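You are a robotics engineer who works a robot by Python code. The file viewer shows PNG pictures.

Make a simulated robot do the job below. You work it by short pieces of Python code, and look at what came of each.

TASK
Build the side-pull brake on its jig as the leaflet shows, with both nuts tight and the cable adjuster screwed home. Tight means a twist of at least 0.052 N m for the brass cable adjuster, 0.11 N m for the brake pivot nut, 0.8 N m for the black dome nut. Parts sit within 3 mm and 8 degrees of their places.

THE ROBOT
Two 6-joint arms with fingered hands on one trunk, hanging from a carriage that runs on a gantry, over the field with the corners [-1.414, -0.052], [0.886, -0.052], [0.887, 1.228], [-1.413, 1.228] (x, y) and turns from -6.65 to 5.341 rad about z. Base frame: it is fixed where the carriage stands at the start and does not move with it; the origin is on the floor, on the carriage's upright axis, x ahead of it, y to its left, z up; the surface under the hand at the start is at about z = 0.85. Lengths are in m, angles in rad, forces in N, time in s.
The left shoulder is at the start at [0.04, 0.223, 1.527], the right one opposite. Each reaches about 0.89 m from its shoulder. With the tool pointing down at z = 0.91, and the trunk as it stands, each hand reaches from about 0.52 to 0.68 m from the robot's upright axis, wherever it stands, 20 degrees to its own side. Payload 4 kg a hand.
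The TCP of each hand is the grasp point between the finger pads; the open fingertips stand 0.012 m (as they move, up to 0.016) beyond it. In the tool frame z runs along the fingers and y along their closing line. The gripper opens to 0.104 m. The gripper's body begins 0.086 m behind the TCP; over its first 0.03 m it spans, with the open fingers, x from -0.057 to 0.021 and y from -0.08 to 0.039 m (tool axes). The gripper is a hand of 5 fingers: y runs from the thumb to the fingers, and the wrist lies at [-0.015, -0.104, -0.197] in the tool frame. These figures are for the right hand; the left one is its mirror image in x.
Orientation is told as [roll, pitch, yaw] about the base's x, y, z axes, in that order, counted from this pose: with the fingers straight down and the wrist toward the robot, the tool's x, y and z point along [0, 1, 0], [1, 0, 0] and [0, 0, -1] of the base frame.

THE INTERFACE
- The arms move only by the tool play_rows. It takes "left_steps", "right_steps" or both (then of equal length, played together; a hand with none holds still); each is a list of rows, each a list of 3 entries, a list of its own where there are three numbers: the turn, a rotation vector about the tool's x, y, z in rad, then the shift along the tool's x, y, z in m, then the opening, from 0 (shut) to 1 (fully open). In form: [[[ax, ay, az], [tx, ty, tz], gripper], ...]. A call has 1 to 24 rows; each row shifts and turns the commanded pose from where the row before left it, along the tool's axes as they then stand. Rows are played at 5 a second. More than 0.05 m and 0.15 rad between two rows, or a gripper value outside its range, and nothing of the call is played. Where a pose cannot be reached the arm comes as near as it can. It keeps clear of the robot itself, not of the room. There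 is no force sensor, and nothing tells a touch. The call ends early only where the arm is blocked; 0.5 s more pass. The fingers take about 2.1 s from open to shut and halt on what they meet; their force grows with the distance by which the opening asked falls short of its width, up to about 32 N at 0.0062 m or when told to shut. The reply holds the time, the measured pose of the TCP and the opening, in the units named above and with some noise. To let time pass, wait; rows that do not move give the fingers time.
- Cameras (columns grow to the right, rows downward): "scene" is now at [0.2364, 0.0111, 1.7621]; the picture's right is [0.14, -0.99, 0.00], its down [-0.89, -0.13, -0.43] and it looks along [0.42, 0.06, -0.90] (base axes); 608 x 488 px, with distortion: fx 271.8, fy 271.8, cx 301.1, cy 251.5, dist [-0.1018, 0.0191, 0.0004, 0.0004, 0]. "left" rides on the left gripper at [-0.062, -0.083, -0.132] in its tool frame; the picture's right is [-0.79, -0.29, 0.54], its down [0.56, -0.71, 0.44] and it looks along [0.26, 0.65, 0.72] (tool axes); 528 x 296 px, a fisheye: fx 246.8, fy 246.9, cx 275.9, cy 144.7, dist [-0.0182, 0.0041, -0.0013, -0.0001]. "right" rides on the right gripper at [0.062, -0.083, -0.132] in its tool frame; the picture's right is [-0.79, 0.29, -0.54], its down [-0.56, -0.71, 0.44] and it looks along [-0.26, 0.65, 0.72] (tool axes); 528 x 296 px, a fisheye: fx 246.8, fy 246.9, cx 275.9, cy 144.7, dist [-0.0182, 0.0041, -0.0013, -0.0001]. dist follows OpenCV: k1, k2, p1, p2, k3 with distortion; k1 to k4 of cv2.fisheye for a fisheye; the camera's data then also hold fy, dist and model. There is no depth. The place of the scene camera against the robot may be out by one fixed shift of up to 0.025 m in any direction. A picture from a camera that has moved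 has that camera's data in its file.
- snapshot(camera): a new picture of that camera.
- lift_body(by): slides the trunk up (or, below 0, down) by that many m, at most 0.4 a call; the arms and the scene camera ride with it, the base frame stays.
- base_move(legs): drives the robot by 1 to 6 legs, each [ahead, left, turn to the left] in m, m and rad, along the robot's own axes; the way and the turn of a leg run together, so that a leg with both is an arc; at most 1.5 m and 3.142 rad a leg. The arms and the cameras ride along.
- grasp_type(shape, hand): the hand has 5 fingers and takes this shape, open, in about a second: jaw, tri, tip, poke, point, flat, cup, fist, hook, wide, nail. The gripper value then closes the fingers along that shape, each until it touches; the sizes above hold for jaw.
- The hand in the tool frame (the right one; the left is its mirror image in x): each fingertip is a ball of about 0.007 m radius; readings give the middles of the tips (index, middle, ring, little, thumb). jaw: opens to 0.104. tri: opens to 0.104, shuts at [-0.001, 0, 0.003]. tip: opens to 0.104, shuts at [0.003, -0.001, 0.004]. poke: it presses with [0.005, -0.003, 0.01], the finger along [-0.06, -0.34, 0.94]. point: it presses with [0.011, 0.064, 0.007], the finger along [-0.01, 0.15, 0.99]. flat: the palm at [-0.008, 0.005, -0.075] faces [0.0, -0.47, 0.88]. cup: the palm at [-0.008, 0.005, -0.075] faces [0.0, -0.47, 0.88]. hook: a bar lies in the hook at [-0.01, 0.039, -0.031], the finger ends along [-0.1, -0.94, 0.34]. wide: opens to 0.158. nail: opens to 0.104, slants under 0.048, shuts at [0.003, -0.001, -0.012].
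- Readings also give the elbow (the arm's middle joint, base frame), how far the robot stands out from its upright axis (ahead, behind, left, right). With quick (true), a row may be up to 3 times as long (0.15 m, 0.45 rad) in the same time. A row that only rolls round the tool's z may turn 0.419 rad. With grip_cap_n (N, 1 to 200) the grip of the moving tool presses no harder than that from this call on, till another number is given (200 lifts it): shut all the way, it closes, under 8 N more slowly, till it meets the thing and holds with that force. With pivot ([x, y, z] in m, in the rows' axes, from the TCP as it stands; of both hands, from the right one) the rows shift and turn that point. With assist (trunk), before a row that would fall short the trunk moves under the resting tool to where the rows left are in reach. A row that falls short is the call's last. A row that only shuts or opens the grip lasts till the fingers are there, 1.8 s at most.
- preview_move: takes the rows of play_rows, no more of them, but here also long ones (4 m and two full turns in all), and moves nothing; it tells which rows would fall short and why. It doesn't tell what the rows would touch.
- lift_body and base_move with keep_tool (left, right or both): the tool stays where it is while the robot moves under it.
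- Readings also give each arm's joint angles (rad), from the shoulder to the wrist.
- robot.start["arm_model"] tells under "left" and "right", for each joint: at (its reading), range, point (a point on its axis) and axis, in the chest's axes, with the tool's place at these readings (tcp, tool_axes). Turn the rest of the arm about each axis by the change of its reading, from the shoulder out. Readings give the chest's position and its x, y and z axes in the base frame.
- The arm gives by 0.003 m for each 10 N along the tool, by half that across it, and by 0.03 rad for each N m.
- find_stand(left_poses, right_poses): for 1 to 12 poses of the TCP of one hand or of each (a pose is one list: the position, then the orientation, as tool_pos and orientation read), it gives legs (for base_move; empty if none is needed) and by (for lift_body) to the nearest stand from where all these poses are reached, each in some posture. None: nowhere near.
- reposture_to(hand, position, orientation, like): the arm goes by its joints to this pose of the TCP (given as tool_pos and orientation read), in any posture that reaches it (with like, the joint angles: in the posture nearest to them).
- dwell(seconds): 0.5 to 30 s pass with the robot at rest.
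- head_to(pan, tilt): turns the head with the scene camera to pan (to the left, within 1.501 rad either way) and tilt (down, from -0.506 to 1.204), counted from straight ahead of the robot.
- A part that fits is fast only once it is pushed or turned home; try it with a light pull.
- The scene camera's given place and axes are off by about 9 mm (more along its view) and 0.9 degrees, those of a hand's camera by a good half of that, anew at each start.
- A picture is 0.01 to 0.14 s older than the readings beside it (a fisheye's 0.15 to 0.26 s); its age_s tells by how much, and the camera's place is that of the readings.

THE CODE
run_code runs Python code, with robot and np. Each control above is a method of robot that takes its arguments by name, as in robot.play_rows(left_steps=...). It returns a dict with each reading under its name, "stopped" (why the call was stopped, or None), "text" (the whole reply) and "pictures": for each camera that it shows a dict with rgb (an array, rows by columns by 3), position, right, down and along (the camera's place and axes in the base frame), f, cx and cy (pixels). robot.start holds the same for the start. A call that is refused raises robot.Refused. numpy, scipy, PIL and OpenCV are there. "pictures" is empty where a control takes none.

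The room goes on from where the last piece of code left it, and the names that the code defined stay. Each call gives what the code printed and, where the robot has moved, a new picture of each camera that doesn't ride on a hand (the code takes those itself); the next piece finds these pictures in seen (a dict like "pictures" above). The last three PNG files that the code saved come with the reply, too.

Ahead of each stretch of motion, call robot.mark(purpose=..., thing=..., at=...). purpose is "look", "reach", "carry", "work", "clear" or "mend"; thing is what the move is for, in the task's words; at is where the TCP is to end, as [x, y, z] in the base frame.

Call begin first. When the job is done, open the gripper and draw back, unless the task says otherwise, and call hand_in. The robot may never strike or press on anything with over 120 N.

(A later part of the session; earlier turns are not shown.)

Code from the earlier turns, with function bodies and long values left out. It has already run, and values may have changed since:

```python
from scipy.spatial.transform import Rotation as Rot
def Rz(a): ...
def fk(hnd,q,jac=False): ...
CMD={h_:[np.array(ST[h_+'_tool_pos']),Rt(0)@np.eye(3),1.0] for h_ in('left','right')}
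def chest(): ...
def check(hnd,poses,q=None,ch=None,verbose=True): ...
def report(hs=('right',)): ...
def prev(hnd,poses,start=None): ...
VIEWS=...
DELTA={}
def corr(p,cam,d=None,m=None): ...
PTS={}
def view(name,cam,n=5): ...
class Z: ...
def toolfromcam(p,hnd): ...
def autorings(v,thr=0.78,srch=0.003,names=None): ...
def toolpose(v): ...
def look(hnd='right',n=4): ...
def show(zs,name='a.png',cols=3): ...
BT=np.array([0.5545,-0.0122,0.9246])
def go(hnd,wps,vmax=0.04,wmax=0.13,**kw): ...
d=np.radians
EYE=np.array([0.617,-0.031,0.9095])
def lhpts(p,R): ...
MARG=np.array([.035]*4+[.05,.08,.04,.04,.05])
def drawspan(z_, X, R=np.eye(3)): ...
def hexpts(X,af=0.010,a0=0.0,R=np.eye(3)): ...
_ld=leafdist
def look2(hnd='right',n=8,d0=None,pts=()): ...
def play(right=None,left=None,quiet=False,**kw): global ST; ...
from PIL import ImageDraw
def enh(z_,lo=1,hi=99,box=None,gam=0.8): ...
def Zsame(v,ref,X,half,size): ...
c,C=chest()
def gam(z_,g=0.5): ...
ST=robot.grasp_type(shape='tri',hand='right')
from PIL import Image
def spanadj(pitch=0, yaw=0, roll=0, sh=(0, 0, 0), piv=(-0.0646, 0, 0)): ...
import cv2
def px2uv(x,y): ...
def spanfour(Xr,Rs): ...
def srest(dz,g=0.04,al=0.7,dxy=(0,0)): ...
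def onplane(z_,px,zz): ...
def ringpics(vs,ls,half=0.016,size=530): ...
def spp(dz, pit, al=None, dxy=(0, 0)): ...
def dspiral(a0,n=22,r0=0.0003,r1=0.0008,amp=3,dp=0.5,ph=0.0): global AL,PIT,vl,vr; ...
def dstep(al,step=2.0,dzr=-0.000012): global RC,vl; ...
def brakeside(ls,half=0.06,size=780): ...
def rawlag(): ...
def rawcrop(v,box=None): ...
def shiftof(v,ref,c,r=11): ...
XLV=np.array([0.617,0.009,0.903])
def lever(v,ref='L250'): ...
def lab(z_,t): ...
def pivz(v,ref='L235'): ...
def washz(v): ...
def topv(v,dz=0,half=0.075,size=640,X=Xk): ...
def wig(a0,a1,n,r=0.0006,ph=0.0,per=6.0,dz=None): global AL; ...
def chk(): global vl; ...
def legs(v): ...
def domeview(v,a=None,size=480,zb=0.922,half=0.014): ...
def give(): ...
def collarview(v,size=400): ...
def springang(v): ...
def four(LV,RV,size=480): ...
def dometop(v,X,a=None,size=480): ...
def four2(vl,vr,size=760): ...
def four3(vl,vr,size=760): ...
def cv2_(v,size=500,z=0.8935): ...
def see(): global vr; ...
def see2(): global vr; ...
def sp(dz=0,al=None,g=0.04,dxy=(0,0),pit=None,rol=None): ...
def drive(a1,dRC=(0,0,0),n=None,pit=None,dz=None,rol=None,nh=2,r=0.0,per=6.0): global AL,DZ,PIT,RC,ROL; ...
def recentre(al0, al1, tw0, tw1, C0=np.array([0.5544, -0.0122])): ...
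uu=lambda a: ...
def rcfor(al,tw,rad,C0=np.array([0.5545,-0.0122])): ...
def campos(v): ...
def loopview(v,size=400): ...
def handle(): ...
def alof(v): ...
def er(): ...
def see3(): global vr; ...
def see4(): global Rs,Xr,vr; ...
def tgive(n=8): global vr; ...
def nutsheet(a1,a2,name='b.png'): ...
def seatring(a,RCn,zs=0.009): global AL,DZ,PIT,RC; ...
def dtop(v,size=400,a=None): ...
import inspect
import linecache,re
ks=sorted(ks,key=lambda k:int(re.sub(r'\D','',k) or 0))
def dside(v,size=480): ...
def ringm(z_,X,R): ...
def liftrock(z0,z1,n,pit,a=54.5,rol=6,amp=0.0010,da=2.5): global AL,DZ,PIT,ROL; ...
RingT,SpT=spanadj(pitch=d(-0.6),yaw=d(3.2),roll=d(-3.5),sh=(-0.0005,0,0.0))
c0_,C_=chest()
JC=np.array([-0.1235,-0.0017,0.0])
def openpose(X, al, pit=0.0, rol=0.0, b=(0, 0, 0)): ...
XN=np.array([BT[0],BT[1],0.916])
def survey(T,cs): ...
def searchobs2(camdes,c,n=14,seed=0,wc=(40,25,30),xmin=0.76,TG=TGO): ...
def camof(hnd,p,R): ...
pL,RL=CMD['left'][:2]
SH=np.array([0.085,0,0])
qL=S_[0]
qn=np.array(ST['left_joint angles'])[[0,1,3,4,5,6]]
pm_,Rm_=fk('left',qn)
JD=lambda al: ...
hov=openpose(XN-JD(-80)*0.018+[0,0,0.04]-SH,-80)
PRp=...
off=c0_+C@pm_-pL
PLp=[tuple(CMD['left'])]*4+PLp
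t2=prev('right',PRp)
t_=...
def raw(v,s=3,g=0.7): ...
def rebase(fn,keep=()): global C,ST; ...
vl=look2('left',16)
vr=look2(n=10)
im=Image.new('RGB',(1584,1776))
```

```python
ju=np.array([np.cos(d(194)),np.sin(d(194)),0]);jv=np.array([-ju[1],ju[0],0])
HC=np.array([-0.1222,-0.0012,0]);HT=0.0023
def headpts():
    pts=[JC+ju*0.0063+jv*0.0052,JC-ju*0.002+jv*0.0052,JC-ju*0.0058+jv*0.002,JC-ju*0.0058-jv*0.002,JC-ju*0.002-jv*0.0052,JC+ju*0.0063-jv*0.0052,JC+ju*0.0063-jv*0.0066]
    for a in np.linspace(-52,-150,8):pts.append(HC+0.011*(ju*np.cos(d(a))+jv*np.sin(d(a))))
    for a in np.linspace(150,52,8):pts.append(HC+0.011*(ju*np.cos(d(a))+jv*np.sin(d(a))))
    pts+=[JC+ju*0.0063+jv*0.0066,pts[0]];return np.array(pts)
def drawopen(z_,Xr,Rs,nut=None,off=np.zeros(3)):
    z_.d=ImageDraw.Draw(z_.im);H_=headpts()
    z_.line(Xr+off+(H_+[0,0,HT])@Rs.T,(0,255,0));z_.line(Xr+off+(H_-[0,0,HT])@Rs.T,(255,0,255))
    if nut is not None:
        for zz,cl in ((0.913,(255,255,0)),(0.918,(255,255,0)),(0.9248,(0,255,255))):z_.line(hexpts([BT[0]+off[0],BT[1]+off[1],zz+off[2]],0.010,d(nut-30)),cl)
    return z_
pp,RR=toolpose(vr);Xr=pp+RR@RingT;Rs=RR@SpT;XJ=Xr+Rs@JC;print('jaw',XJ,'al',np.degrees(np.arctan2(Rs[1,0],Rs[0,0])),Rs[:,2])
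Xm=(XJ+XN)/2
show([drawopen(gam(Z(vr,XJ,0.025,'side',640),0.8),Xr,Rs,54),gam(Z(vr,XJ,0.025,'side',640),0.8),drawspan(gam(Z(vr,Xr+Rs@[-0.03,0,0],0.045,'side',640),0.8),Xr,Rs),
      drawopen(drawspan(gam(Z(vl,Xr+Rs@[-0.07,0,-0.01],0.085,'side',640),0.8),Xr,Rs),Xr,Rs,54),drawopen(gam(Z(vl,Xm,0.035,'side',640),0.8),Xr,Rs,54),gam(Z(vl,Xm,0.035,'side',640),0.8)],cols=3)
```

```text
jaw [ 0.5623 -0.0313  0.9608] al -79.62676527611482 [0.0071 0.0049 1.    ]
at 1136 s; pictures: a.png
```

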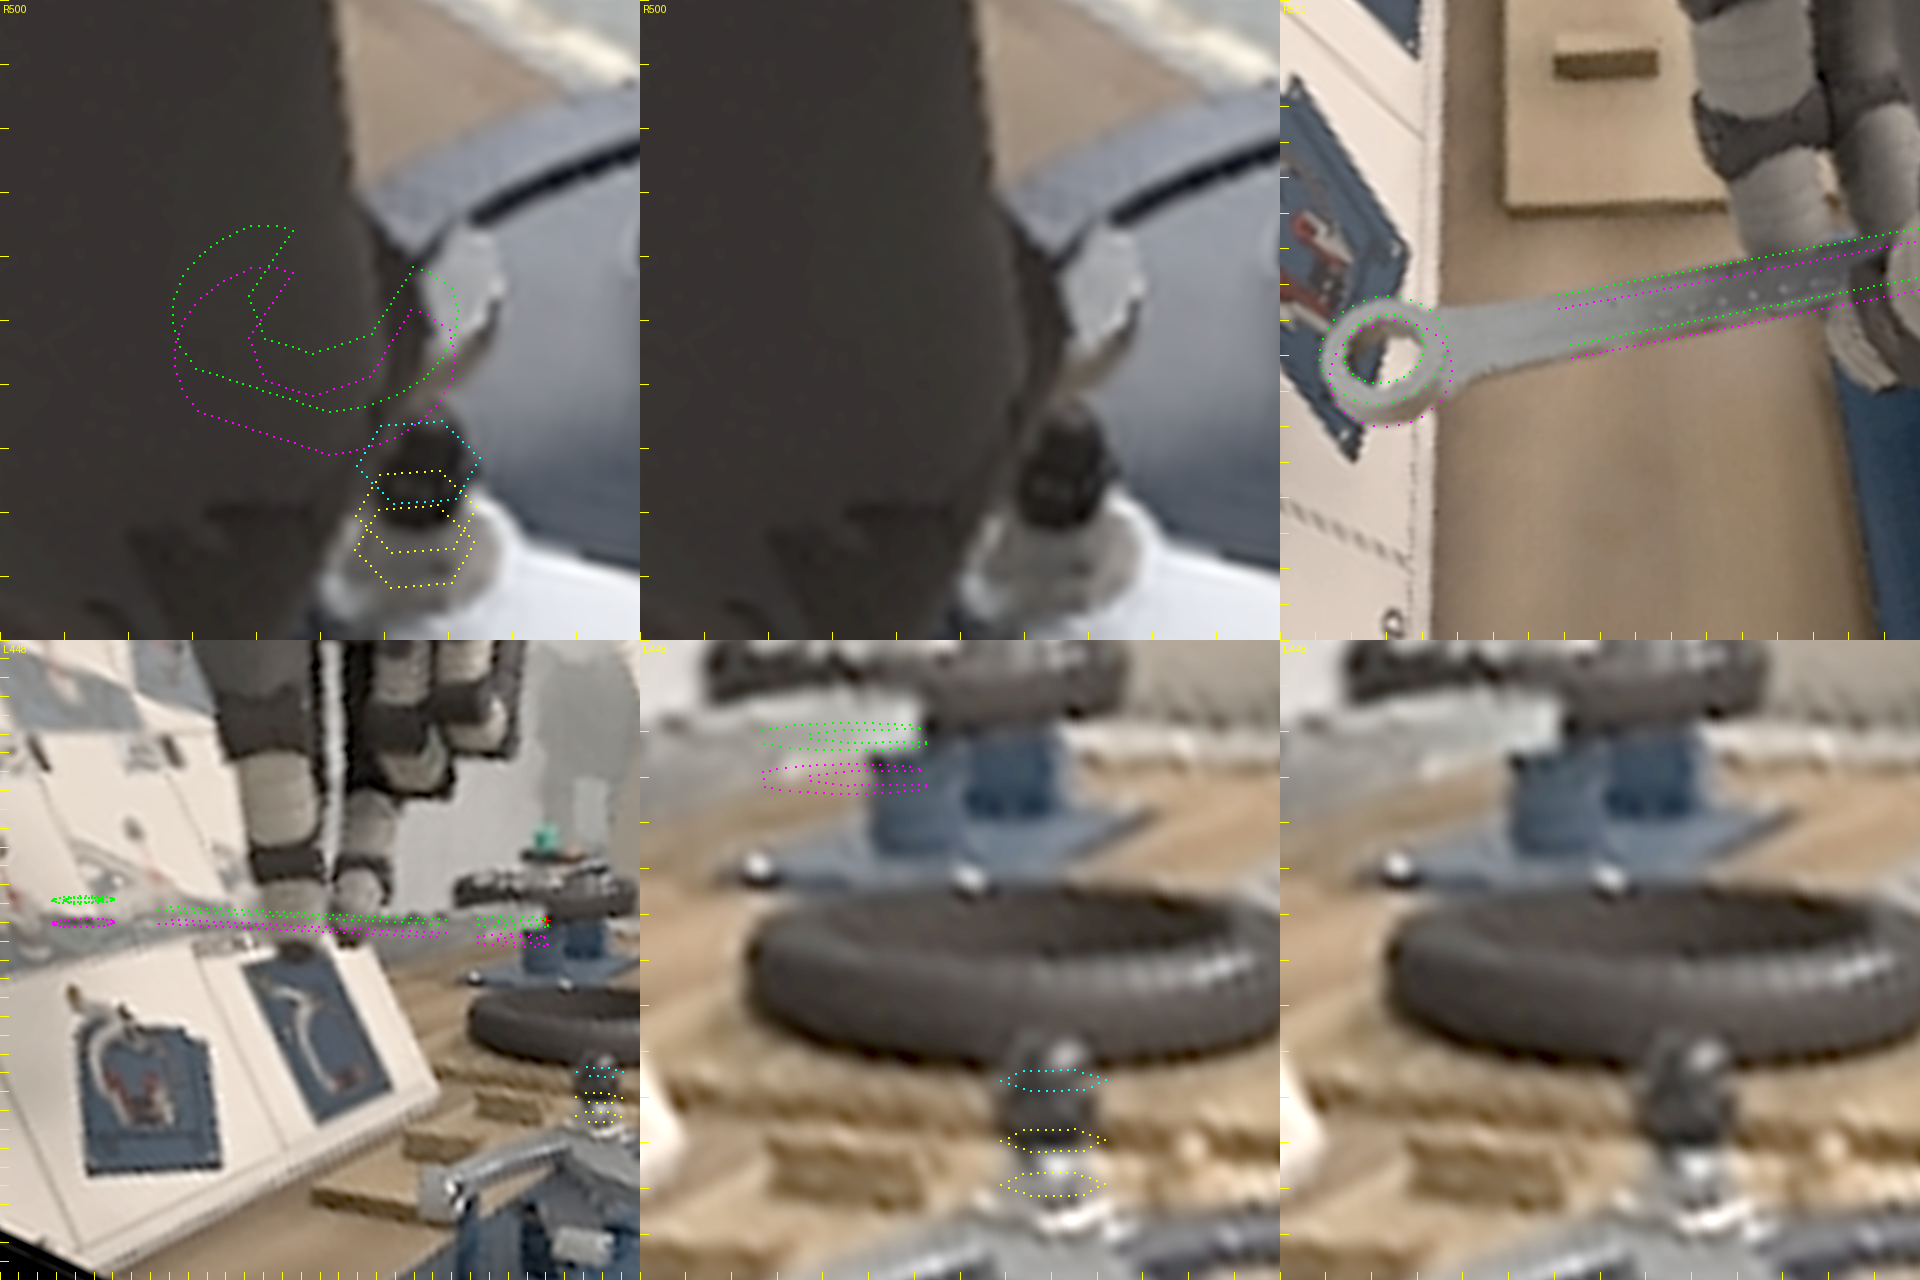

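```python
def jawfit(dJ):
    # keep the ring, move the jaw by dJ (world): new spanner pose and jaw place
    pp,RR=toolpose(vr);Xr=pp+RR@RingT;Rs=RR@SpT;a=Rs@JC;b=a+np.array(dJ)
    ax=np.cross(a,b);Q=Rot.from_rotvec(ax/np.linalg.norm(ax)*np.arcsin(np.linalg.norm(ax)/np.linalg.norm(a)/np.linalg.norm(b))).as_matrix()
    return Xr+b-Q@a,Q@Rs
def jawsheet(Xr,Rs,nut=54,half=0.02):
    XJ=Xr+Rs@JC;Xm=(XJ+XN)/2;h2=max(half,np.linalg.norm(XJ-XN)/2+0.012)
    show([drawopen(gam(Z(vr,XJ,half,'side',640),0.8),Xr,Rs,nut),gam(Z(vr,XJ,half,'side',640),0.8),drawspan(gam(Z(vr,Xr+Rs@[-0.03,0,0],0.045,'side',640),0.8),Xr,Rs),
      drawopen(enh(Z(vl,Xm,h2,'side',640),0.5,99.5),Xr,Rs,nut),enh(Z(vl,Xm,h2,'side',640),0.5,99.5),enh(Z(vl,Xr+Rs@[-0.075,0,-0.005],0.085,'side',640),0.5,99.5)],cols=3)
X2,R2=jawfit([0.003,0.0017,0.0035]);print(X2+R2@JC,np.degrees(np.arctan2(R2[1,0],R2[0,0])),R2[:,2]);jawsheet(X2,R2)
```

```text
[ 0.5653 -0.0296  0.9643] -81.13141895229154 [ 0.0122 -0.0229  0.9997]
at 1136 s; pictures: a.png
```

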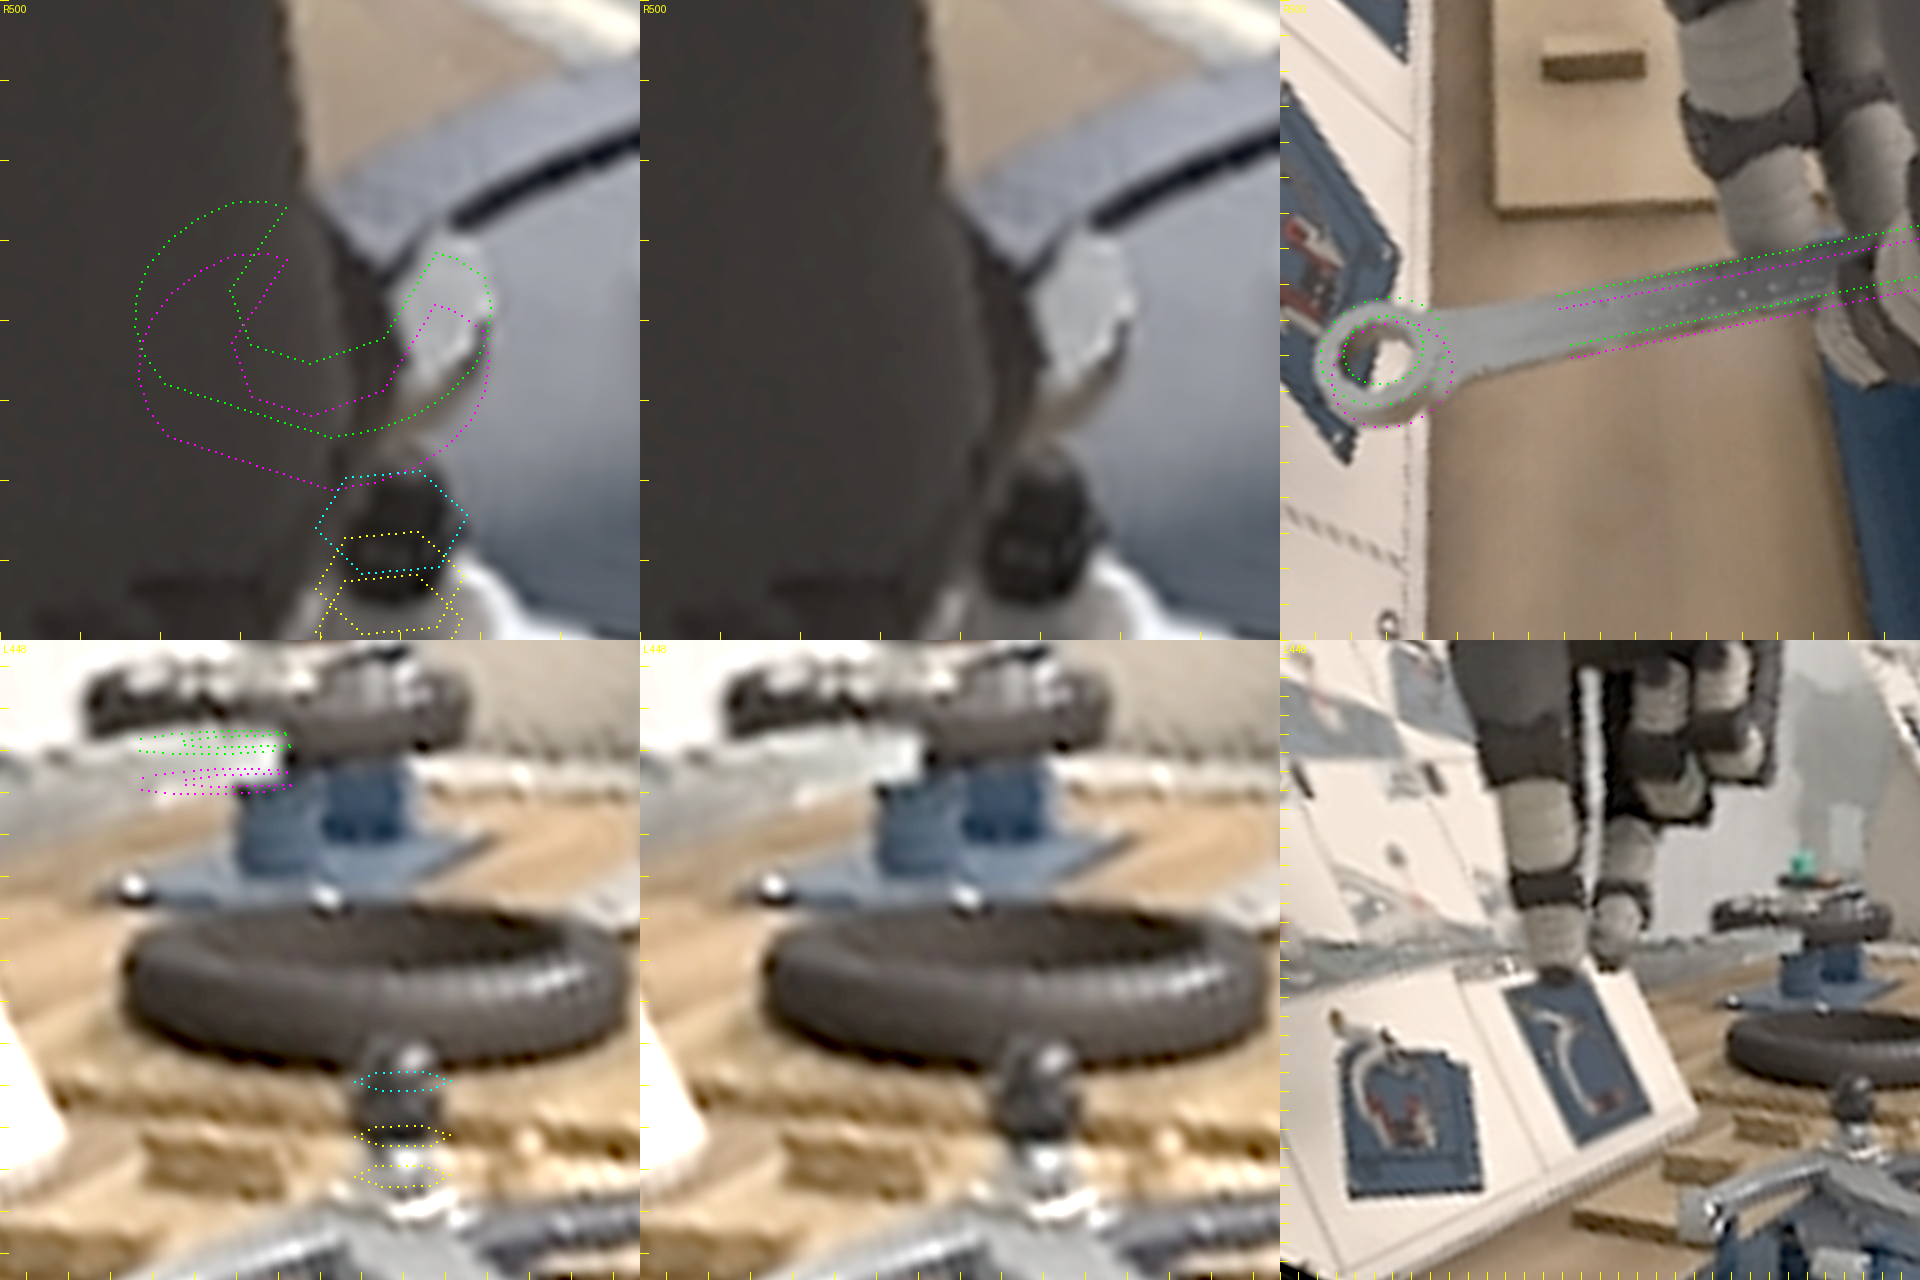

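```python
def jawsheet2(Xr,Rs,nut=54,half=0.02):
    XJ=Xr+Rs@JC;Xm=(XJ+XN)/2;h2=max(half,np.linalg.norm(XJ-XN)/2+0.012)
    show([drawopen(gam(Z(vr,XJ,half,'side',640),0.8),Xr,Rs,nut),gam(Z(vr,XJ,half,'side',640),0.8),drawspan(gam(Z(vr,Xr+Rs@[-0.03,0,0],0.045,'side',640),0.8),Xr,Rs),
      drawopen(enh(Z(vl,Xm,h2,'side',640),0.5,99.5),Xr,Rs,nut),enh(Z(vl,Xm,h2,'side',640),0.5,99.5),drawopen(drawspan(enh(Z(vl,Xr+Rs@[-0.062,0,-0.005],0.078,'side',640),0.5,99.5),Xr,Rs),Xr,Rs)],cols=3)
RT_,ST_=spanadj(pitch=d(4.3),yaw=d(-2.8),sh=(-0.0008,0,0.0));X2=pp+RR@RT_;R2=RR@ST_;print(X2+R2@JC,np.degrees(np.arctan2(R2[1,0],R2[0,0])),R2[:,2]);jawsheet2(X2,R2)
show([enh(Z(vl,X2+R2@[-0.062,0,-0.005],0.078,'side',1500),0.5,99.5)],name='b.png',cols=1)
```

```text
[ 0.5651 -0.0302  0.9652] -82.45985015347331 [ 0.017  -0.0694  0.9974]
at 1136 s; pictures: a.png, b.png
```

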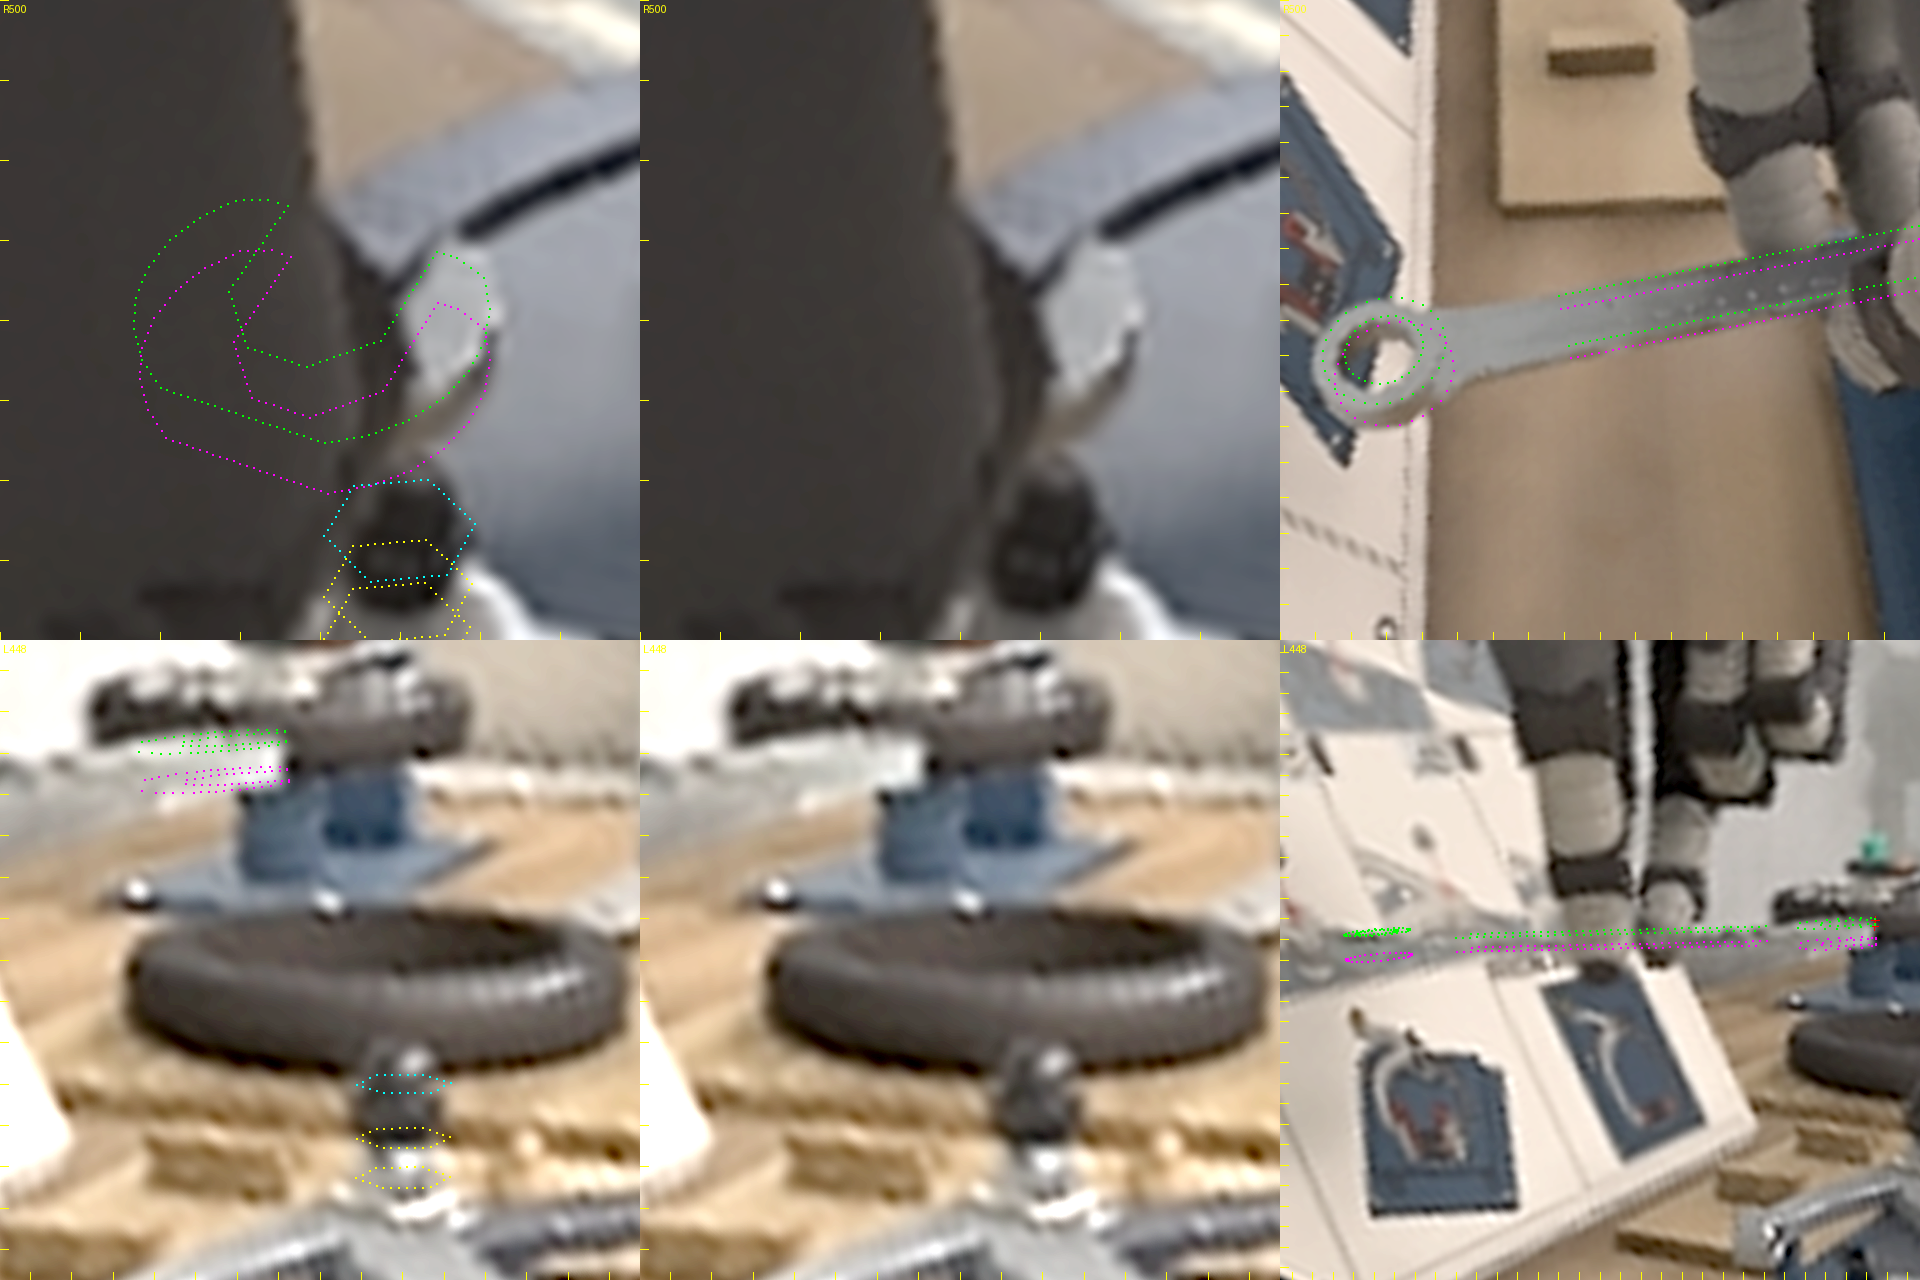

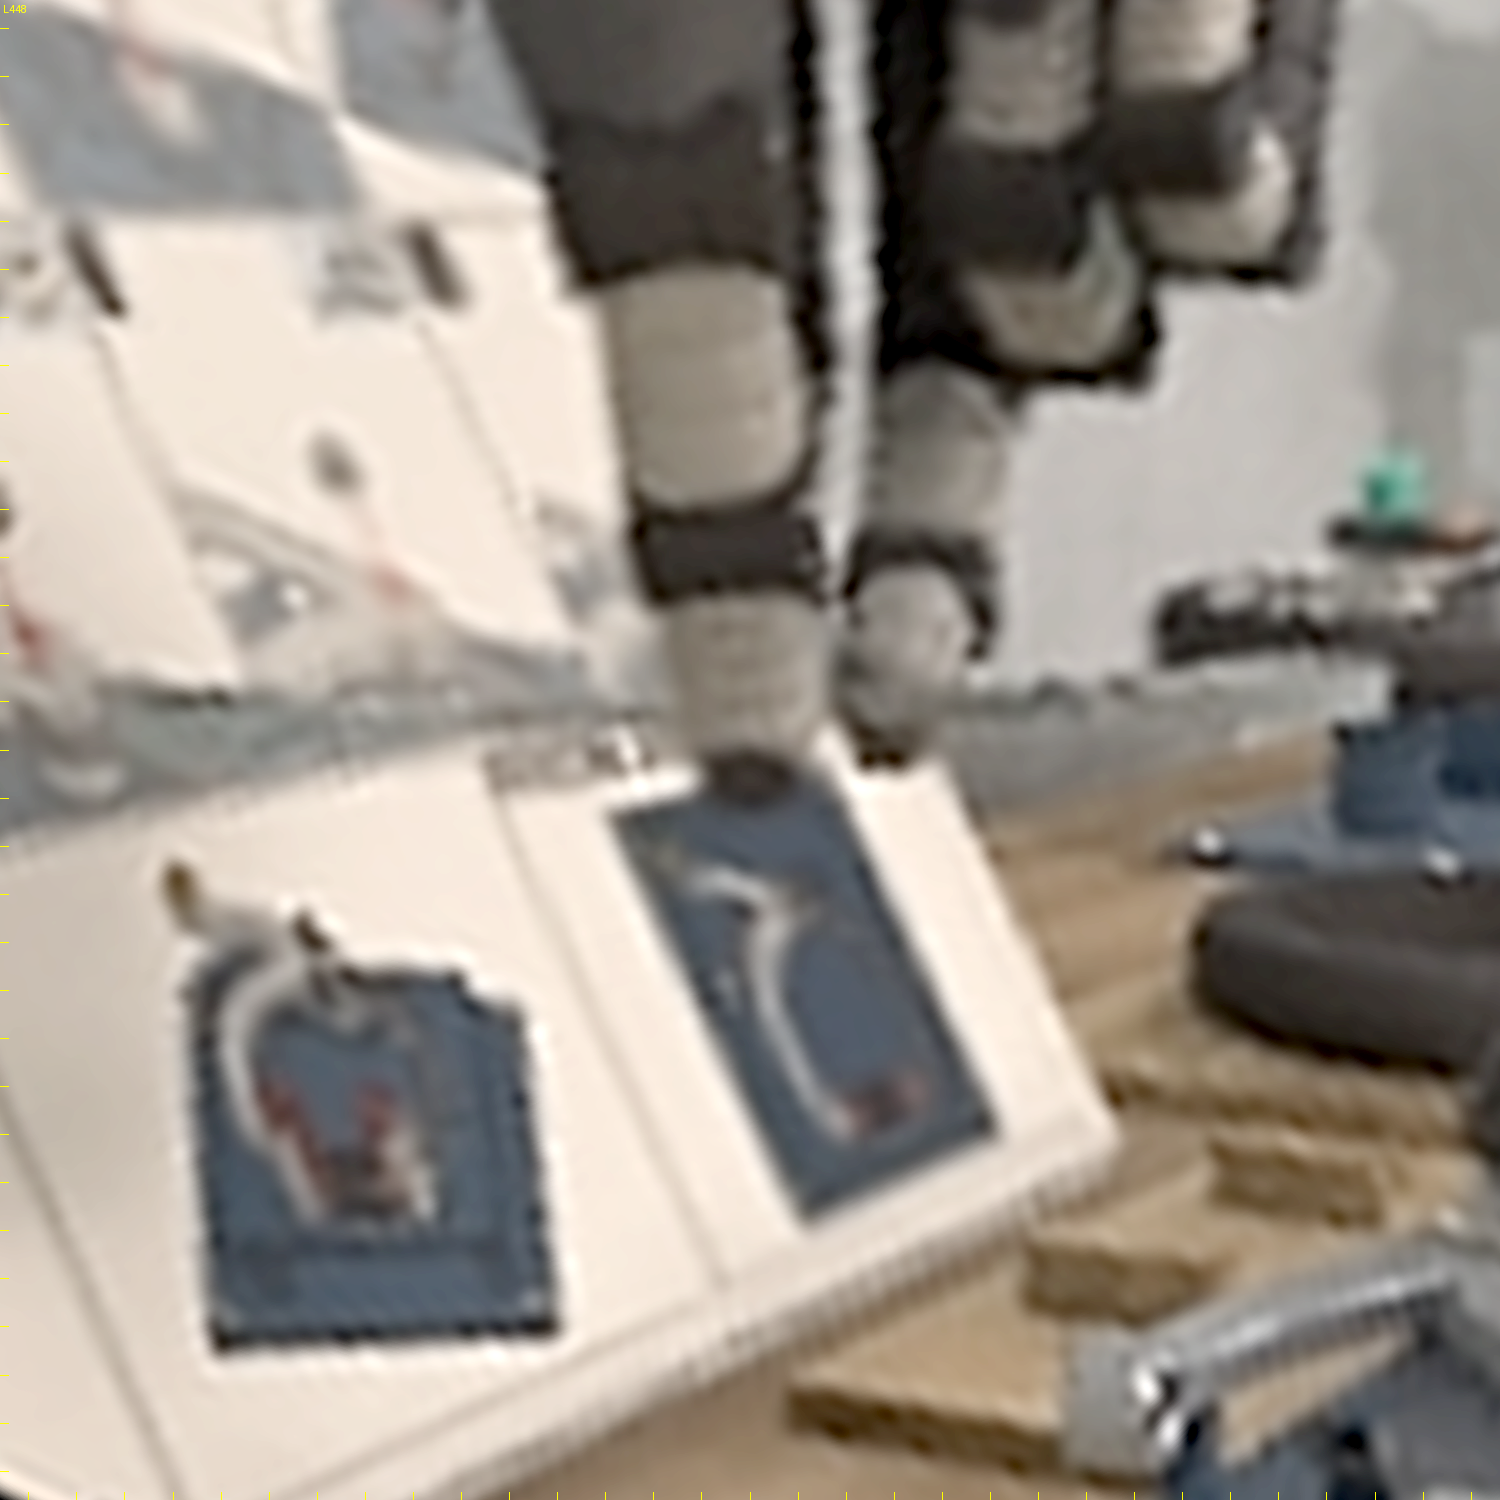

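```python
RingT,SpT=spanadj(pitch=d(4.3),yaw=d(-2.9),sh=(-0.0012,0,0.0))
BO=np.array([0.0017,-0.0031,0.0044]);OA=-80.0;OP=0.0;OR=0.0
XN=np.array([BT[0],BT[1],0.9163])
def op(back=0.0,al=None,dz=0.0,side=0.0,pit=None,rol=None,g=0.04):
    al=OA if al is None else al;u_=JD(al);v_=np.array([-u_[1],u_[0],0])
    return openpose(XN-u_*back+v_*side+[0,0,dz],al,OP if pit is None else pit,OR if rol is None else rol,BO)+(g,)
def seeo(nut=54,half=0.018):
    global vl,vr,Xr,Rs
    vl=look('left',12);DELTA[vl]=np.zeros(6);vr=look2(n=10);pp,RR=toolpose(vr);Xr=pp+RR@RingT;Rs=RR@SpT;XJ=Xr+Rs@JC
    e=XJ-XN;u_=JD(OA);print('jaw-nut: along %.1f side %.1f z %.1f'%(e@u_*1000,e@[-u_[1],u_[0],0]*1000,e[2]*1000),'al %.1f'%np.degrees(np.arctan2(Rs[1,0],Rs[0,0])),Rs[:,2].round(3),np.array(ST['right_fingertips'])[[0,1,4],1])
    Xm=(XJ+XN)/2+[0,0,0.002]
    show([drawopen(gam(Z(vr,Xm,half,'side',640),0.7),Xr,Rs,nut),enh(Z(vr,Xm,half,'side',640),0.5,99.5,gam=0.7),drawspan(gam(Z(vr,Xr+Rs@[-0.03,0,0],0.045,'side',640),0.8),Xr,Rs),
      drawopen(enh(Zsame(vl,'L448',Xm,half,640),0.5,99.5),Xr,Rs,nut),enh(Zsame(vl,'L448',Xm,half,640),0.5,99.5),enh(Zsame(vl,'L448',[0.565,0.0,0.91],0.085,640),0.5,99.5)],cols=3)
robot.mark(purpose='work',thing='brake pivot nut',at=list(op()[0]))
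tg=op(0.016);t1=op(0.017,dz=0.012)
go('right',[t1+(0.012,),tg+(0.004,),(None,None,None),(None,None,None)],quiet=True);seeo()
```

```text
R501 ['scr_bl', 'scr_br'] delta [-0.6  0.9 -3.3 -1.3 -1.  -1.4] tool-cmd [ 2.9 -1.6  3.2] [-9.8  1.2  5.3]
jaw-nut: along -15.1 side -1.3 z -1.5 al -79.7 [0.006 0.006 1.   ] [ 0.01    0.0092 -0.0096]
at 1138 s; pictures: scene, a.png
```

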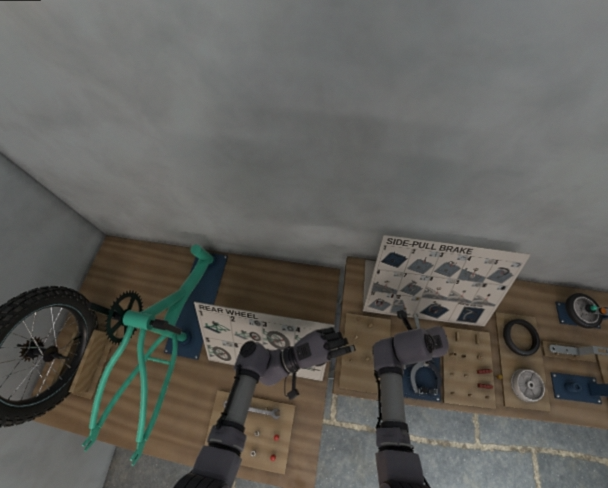

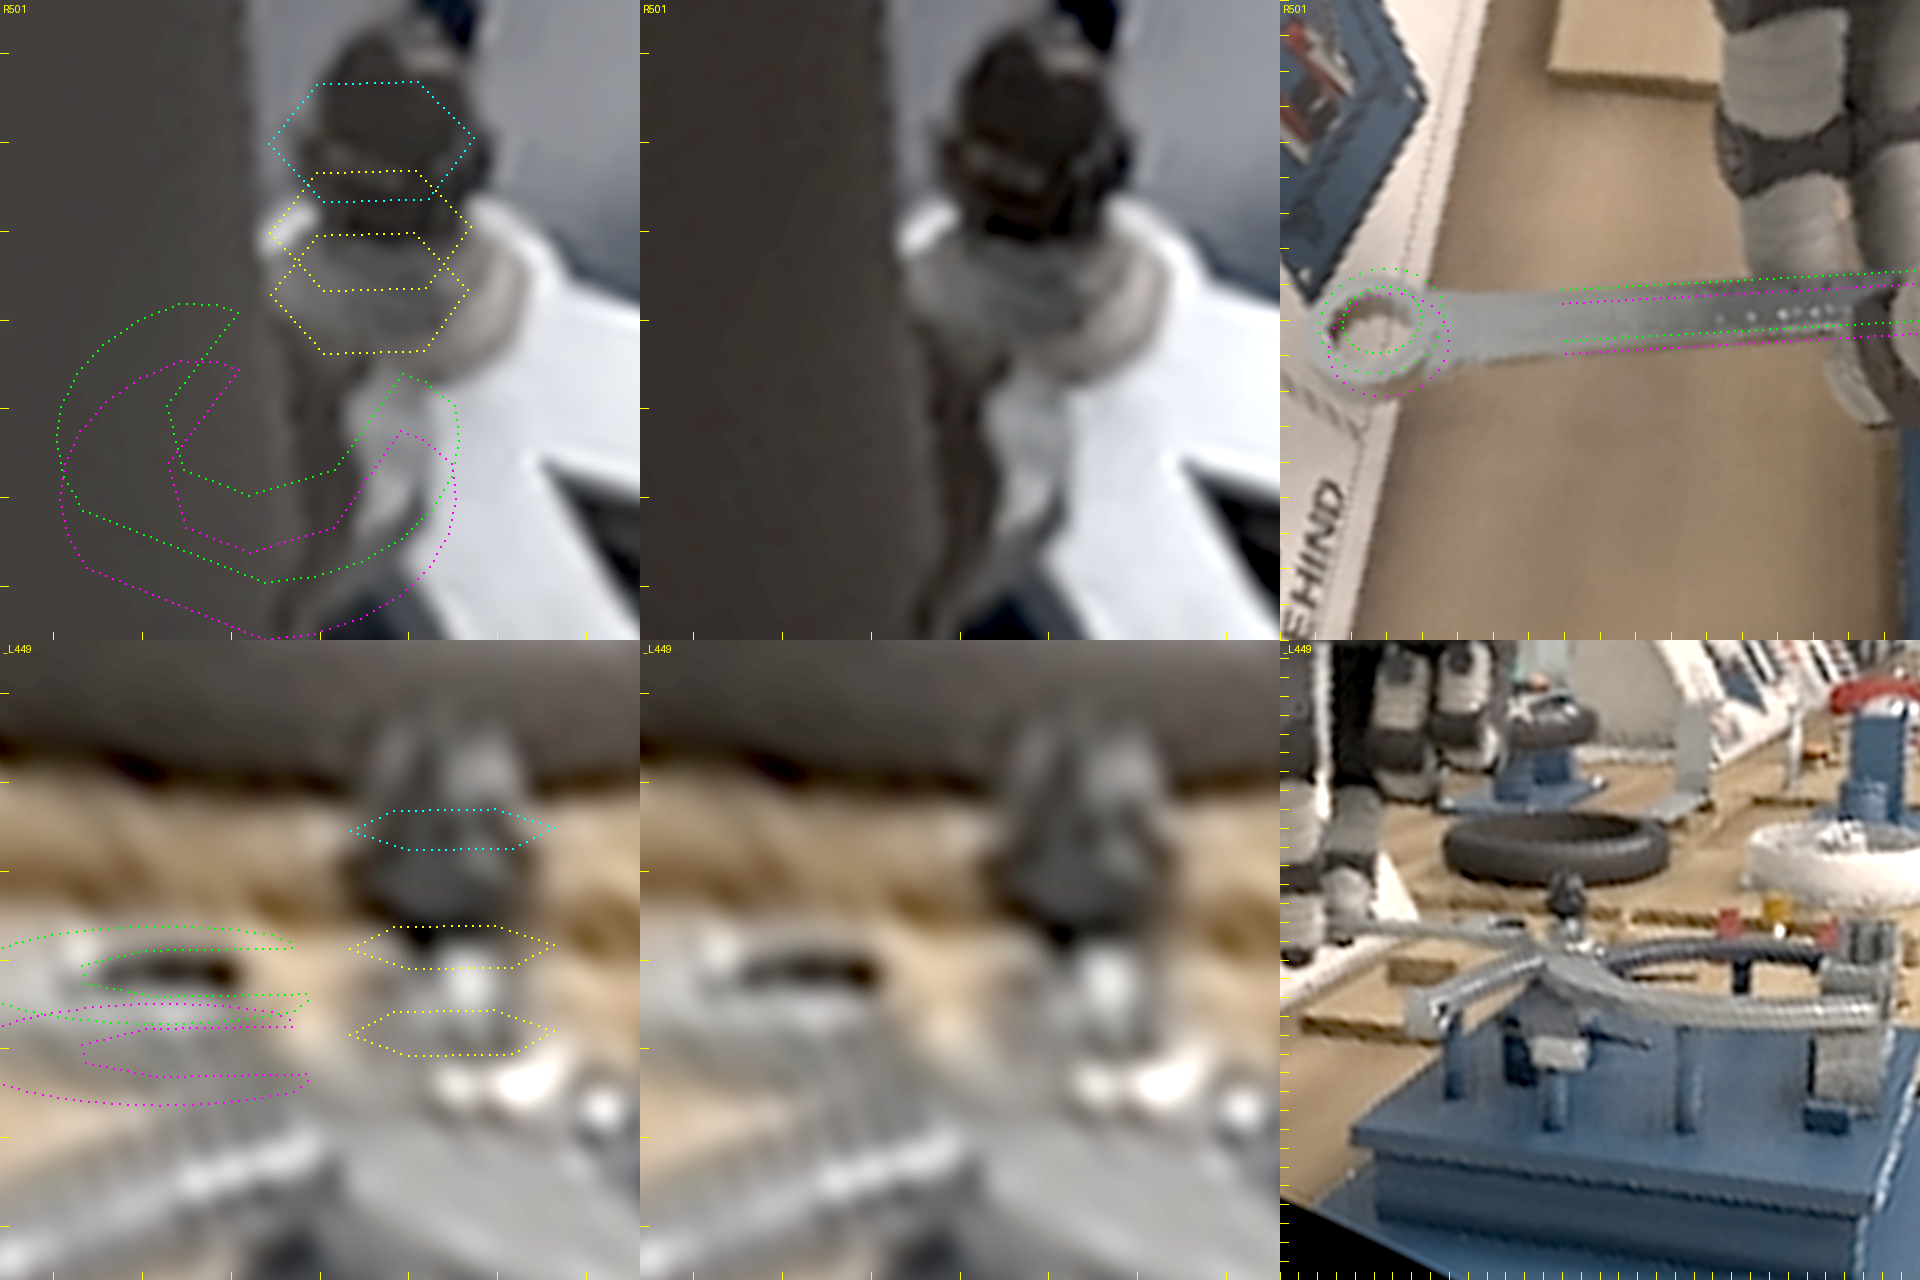

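```python
XN=XN+np.array([0.0005,0.0002,0.0012])
seq=[(0.016,-80),(0.014,-80),(0.012,-80),(0.0105,-80.5),(0.009,-79.5),(0.0075,-80.5),(0.006,-80)]
play(right=[op(b_,a) for b_,a in seq]+[op(0.006)]*2,quiet=True);seeo()
```

```text
R502 ['scr_bl'] delta [-0.9  1.   0.4 -2.1 -2.  -0.1] tool-cmd [ 2.9 -3.4  3.2] [-11.4  -0.9   8.2]
jaw-nut: along -6.7 side -0.4 z -1.6 al -79.5 [0.004 0.007 1.   ] [ 0.01    0.0092 -0.0096]
at 1139 s; pictures: scene, a.png
```

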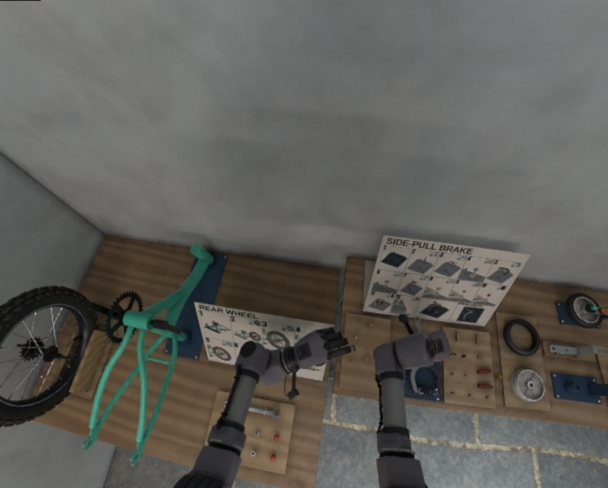

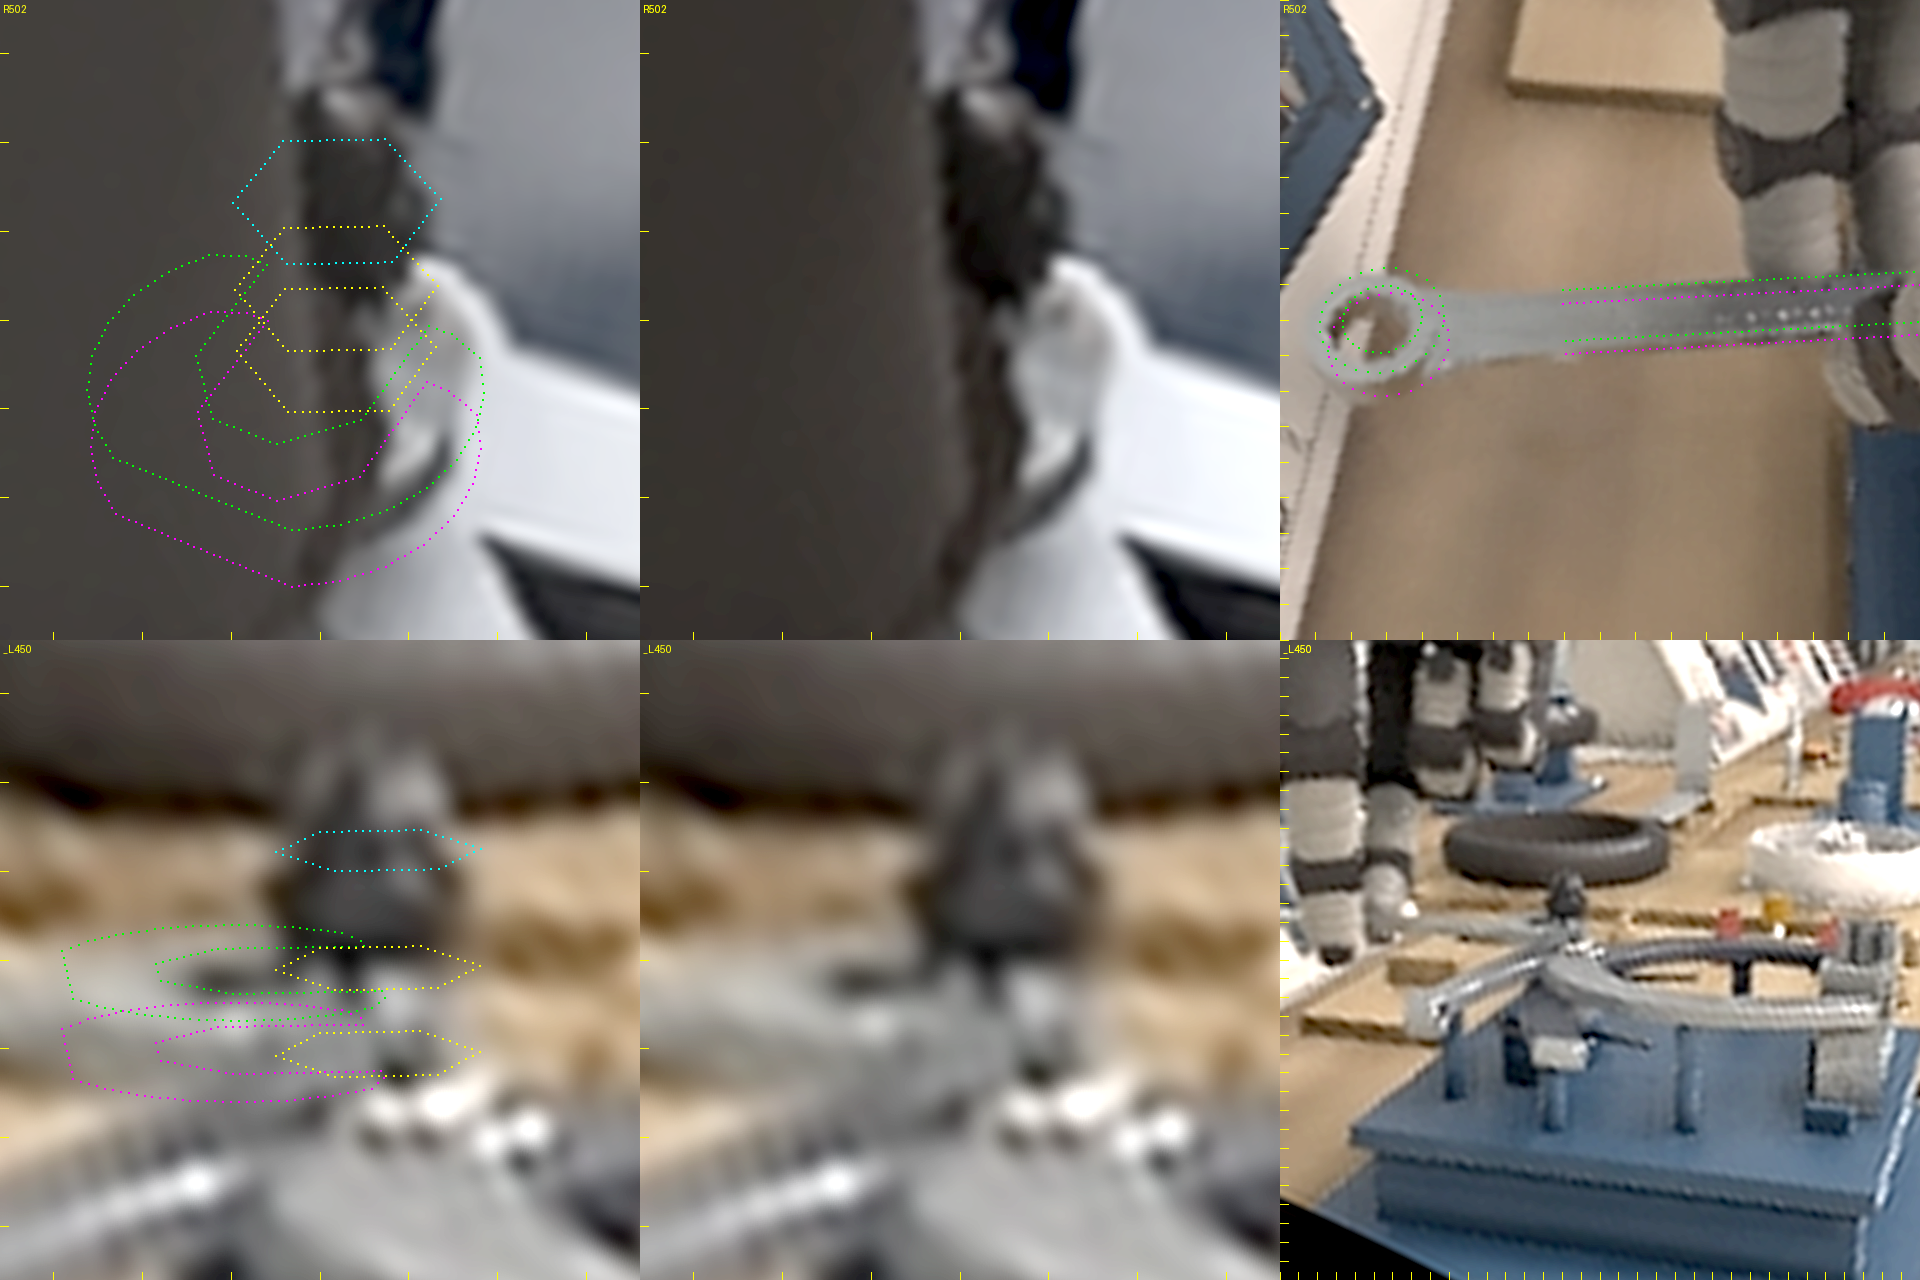

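```python
seq=[(0.0045,-80.7),(0.003,-79.3),(0.0015,-80.7),(0.0003,-79.5),(-0.0006,-80)]
play(right=[op(b_,a) for b_,a in seq]+[op(-0.0006)]*2,quiet=True);seeo()
def shiftL(v,ref,X,half=0.02,box=(140,260,140,260),m=40):
    A=np.array(Zsame(ref,'L448',X,half,400).im).astype(np.float32).mean(2);B=np.array(Zsame(v,'L448',X,half,400).im).astype(np.float32).mean(2)
    y0,y1,x0,x1=box;r_=cv2.matchTemplate(B[y0-m:y1+m,x0-m:x1+m],A[y0:y1,x0:x1],cv2.TM_CCOEFF_NORMED);_,mx,_,l_=cv2.minMaxLoc(r_);s_=half*2000/400
    return (round((l_[0]-m)*s_,1),round(-(l_[1]-m)*s_,1),round(mx,2))
MK={'dome':(np.array([BT[0],BT[1],0.927]),(150,250,130,270)),'lever':(XLV,(150,260,100,260)),'sholder':(np.array([0.586,0.066,0.905]),(80,320,100,300)),'eye':(EYE,(130,270,110,290)),'deck':(np.array([0.622,-0.0465,0.879]),(120,280,120,280))}
def marks(v,ref='L448'):print(v,{k:shiftL(v,ref,X_,box=b_,m=60) for k,(X_,b_) in MK.items()})
marks(vl)
```

```text
R503 ['scr_bl'] delta [-0.4  0.5  0.2 -1.1 -0.8  0. ] tool-cmd [ 2.7 -3.5  4.1] [-8.1 -1.3  9.3]
jaw-nut: along -0.1 side -0.2 z -0.5 al -79.5 [0.004 0.004 1.   ] [ 0.0111  0.0088 -0.0107]
L451 {'dome': (0.8, 0.7, 0.88), 'lever': (0.9, 0.8, 0.92), 'sholder': (0.7, 0.8, 0.97), 'eye': (1.0, 0.5, 0.93), 'deck': (1.0, 0.8, 0.99)}
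at 1142 s; pictures: scene, a.png
```

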